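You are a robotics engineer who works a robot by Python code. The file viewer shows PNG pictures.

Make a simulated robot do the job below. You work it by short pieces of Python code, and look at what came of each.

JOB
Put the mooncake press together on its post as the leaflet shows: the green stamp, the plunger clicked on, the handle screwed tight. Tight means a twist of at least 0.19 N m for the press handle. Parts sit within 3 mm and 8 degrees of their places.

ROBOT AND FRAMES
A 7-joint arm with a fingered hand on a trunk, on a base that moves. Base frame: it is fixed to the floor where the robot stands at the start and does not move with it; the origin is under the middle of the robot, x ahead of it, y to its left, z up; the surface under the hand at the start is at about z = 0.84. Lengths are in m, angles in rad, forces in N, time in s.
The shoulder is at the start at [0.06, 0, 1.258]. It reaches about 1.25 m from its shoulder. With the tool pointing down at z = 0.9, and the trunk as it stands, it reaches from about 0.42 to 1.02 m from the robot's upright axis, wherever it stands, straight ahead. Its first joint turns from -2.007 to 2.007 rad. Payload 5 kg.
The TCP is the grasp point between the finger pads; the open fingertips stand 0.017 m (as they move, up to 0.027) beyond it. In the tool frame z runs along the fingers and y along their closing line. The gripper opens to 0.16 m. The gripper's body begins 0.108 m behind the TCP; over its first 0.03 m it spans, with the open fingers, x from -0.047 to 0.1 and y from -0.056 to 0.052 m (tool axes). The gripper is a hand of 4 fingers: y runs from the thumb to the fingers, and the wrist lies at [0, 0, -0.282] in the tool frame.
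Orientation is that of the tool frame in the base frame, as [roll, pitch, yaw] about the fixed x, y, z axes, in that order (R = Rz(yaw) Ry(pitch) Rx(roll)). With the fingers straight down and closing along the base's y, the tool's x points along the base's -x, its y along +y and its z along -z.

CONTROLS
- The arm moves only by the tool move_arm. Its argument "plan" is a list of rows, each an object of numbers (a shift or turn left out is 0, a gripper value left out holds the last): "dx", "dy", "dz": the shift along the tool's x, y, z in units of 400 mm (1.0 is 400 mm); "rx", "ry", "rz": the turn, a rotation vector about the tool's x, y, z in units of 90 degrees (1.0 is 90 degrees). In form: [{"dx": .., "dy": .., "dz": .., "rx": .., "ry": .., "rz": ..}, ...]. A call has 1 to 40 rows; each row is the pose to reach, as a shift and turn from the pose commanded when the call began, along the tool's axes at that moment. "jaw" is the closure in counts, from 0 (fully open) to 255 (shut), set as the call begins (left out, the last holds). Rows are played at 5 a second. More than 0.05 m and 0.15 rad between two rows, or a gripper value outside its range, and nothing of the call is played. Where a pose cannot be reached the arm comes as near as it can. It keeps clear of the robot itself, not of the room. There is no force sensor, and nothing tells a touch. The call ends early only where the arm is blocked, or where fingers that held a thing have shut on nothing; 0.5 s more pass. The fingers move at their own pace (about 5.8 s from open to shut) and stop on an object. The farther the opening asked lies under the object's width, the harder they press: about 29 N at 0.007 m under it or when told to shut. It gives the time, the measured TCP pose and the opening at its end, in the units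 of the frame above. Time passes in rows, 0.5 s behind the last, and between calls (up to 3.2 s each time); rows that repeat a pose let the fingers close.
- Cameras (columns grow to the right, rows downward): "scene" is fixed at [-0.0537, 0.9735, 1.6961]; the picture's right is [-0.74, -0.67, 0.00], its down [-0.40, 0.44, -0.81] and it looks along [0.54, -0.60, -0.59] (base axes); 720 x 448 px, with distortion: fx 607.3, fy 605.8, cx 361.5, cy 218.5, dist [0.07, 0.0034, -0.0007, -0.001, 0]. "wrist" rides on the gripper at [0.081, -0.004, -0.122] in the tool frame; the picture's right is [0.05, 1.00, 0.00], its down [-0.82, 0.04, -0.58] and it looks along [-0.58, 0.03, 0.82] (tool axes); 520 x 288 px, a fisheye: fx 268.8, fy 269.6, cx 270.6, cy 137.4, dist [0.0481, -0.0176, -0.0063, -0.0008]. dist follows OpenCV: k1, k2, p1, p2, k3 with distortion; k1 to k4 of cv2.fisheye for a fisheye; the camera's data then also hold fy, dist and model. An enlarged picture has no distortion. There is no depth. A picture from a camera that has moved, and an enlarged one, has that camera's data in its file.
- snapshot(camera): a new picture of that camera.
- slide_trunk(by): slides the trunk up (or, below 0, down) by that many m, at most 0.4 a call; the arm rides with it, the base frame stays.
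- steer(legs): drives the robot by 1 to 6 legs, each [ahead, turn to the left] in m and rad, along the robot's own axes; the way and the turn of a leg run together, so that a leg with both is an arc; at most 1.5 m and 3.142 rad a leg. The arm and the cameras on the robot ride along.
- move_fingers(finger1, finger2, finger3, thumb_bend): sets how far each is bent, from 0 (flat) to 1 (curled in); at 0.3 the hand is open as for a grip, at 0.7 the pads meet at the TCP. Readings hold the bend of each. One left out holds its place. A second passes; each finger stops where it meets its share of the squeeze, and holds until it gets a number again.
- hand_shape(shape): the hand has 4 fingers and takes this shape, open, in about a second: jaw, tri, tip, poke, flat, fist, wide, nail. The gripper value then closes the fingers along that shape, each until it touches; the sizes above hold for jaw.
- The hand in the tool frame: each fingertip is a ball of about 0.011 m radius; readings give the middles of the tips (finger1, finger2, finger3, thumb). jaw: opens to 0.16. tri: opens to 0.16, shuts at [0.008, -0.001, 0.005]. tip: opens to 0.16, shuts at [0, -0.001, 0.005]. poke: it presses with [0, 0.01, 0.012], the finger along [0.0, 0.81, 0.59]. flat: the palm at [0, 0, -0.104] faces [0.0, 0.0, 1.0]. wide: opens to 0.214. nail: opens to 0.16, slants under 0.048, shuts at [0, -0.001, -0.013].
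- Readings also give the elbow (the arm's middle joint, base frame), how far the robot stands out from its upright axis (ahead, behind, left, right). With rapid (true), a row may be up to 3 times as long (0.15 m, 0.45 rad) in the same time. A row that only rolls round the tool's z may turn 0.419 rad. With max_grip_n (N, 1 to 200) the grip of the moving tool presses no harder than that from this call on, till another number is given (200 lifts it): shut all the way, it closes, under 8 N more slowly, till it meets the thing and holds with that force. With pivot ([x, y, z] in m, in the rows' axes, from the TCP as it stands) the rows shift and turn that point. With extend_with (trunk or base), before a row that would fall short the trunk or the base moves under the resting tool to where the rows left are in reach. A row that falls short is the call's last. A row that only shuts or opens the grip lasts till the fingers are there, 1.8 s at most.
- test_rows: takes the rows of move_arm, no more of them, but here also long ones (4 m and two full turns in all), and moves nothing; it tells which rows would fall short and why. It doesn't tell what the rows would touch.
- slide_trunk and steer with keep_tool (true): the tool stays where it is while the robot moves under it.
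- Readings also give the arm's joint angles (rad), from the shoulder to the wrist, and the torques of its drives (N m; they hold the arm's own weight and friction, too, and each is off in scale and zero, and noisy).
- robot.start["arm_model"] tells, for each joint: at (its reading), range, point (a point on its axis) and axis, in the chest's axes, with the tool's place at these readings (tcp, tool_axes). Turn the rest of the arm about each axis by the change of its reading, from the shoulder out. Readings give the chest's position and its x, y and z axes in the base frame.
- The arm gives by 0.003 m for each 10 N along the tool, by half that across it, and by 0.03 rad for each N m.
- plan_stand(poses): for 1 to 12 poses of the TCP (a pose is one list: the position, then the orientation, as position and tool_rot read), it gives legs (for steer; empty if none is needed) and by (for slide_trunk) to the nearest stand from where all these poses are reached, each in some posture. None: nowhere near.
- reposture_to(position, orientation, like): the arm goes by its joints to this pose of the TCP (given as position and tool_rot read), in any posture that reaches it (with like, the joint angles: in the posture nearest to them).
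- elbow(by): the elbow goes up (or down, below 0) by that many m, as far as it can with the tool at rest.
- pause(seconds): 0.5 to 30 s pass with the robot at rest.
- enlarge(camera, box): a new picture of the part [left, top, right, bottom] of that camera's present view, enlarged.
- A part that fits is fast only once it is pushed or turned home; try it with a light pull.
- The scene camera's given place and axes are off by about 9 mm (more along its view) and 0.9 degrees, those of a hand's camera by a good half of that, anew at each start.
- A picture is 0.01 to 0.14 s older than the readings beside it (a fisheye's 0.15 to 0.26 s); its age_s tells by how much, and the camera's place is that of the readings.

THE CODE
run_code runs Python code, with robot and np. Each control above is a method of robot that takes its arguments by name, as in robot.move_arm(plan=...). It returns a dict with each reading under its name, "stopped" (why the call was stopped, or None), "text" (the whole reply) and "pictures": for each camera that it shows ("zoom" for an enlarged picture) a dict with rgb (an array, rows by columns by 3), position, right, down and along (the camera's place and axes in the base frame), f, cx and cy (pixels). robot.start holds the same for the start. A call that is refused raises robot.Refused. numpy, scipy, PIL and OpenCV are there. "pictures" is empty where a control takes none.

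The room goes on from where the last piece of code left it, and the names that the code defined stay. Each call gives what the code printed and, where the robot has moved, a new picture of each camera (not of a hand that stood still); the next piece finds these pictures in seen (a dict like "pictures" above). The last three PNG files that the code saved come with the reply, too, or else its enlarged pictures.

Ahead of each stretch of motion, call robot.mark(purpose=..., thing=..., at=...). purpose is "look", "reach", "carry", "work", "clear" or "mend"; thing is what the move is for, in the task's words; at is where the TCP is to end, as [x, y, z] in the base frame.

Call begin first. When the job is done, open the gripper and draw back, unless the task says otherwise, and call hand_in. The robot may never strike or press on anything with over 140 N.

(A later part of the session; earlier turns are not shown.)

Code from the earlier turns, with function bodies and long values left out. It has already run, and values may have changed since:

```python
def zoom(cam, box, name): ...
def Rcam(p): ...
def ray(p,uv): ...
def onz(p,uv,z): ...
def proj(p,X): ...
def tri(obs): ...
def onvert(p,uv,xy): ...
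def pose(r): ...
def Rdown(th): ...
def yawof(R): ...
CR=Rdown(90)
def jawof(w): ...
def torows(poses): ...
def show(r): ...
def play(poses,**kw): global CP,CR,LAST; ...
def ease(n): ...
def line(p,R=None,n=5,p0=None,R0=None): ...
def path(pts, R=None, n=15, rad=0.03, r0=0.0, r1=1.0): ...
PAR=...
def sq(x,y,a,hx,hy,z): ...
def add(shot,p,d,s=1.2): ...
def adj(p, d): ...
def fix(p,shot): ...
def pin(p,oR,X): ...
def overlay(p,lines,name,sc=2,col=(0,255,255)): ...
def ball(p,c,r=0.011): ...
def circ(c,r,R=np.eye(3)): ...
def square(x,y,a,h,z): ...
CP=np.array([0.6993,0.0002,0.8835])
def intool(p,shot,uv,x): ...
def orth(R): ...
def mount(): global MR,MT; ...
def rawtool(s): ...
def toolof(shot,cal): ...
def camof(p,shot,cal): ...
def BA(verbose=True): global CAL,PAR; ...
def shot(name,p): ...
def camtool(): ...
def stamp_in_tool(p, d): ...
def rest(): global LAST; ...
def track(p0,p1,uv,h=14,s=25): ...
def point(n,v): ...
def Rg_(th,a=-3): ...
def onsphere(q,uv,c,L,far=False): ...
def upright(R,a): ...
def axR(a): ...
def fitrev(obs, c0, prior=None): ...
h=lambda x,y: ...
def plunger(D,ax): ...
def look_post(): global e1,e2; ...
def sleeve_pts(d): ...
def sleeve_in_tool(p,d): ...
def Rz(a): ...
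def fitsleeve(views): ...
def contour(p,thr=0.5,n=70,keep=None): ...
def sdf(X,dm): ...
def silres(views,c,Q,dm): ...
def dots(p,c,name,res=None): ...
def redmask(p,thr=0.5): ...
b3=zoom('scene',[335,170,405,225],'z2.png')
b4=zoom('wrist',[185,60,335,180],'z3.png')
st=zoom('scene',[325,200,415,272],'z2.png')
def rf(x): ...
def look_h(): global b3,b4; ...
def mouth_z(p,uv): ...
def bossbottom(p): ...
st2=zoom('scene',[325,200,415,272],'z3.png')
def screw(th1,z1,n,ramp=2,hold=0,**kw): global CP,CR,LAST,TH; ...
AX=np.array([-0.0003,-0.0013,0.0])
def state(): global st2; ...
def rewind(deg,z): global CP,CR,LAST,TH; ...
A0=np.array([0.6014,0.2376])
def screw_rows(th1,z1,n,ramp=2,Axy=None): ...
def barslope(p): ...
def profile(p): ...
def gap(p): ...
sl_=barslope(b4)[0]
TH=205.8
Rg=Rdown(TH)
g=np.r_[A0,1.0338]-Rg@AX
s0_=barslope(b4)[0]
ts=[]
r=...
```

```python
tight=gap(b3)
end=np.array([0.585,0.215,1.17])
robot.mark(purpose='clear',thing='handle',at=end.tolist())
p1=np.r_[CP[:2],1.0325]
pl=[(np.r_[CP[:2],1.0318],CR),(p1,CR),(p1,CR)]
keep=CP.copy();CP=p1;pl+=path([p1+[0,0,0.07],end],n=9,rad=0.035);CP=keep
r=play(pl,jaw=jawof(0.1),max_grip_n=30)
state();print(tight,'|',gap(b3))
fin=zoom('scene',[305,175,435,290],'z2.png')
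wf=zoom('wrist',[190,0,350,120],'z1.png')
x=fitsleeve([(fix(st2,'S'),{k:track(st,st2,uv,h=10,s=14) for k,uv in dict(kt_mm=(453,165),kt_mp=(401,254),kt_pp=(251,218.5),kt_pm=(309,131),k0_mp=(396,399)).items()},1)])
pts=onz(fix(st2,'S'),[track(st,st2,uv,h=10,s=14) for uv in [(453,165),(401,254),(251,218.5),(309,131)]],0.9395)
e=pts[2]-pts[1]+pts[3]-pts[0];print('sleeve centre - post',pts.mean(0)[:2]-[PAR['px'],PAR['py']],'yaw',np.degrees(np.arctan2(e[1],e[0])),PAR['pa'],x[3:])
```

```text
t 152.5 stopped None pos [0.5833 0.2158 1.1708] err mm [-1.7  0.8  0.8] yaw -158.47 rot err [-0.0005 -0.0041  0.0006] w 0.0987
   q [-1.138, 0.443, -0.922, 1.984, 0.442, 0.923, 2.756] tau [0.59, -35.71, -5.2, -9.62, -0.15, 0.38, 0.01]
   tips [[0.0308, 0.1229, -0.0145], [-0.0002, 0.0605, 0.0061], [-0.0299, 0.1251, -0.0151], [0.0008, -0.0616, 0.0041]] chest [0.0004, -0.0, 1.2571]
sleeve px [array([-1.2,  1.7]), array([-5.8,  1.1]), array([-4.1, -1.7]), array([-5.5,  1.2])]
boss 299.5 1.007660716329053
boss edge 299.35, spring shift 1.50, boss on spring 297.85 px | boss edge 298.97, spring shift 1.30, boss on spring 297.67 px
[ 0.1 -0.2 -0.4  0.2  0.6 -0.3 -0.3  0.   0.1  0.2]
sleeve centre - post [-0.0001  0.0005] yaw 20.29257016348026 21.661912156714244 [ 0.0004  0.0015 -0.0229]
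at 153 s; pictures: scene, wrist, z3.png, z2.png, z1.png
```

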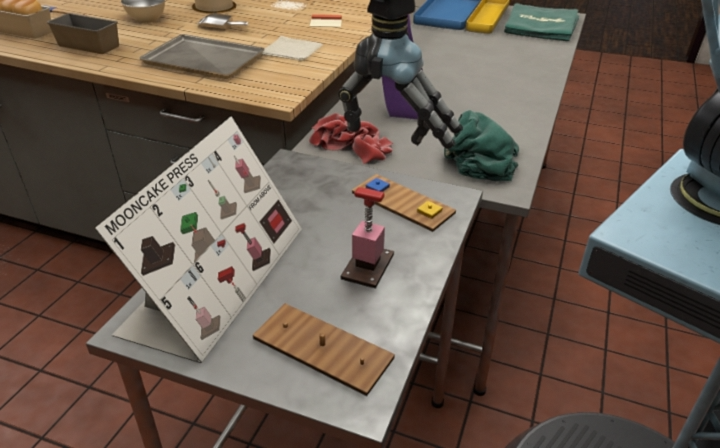

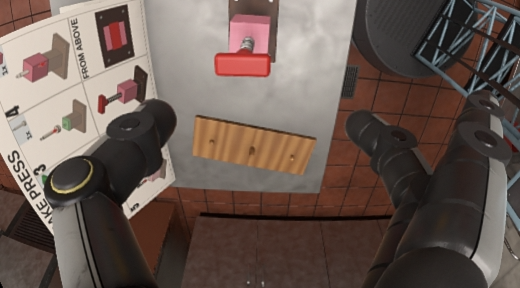

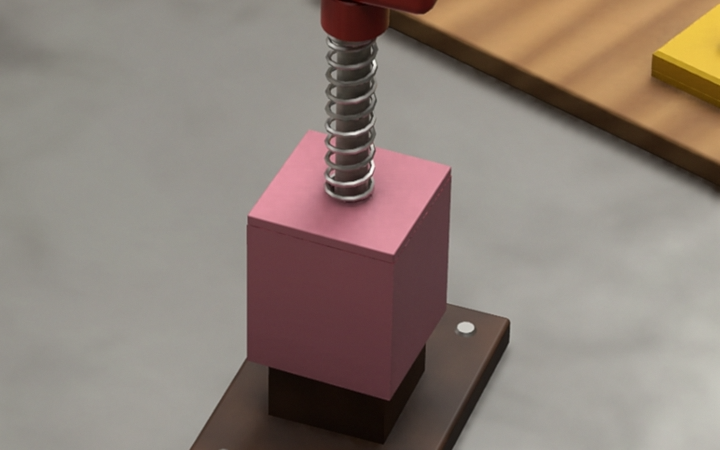

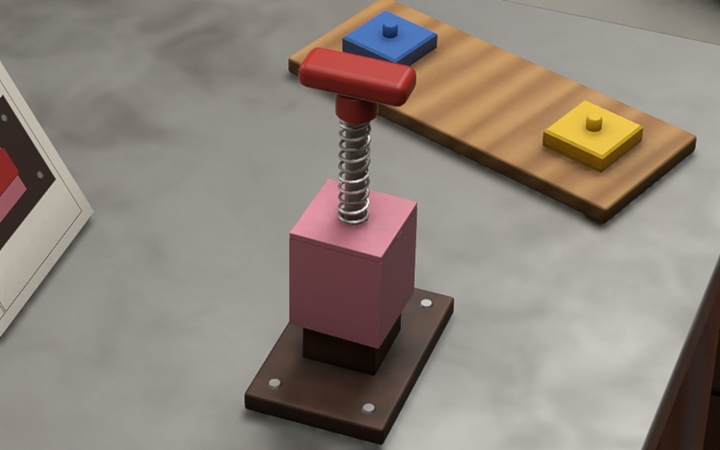

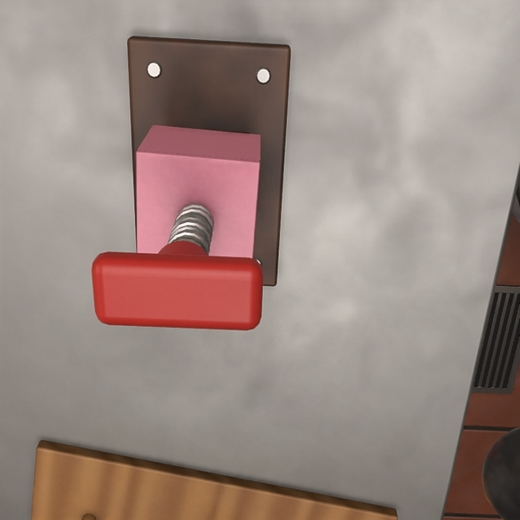

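Request:
hand_in()

```text
Handed in.
```

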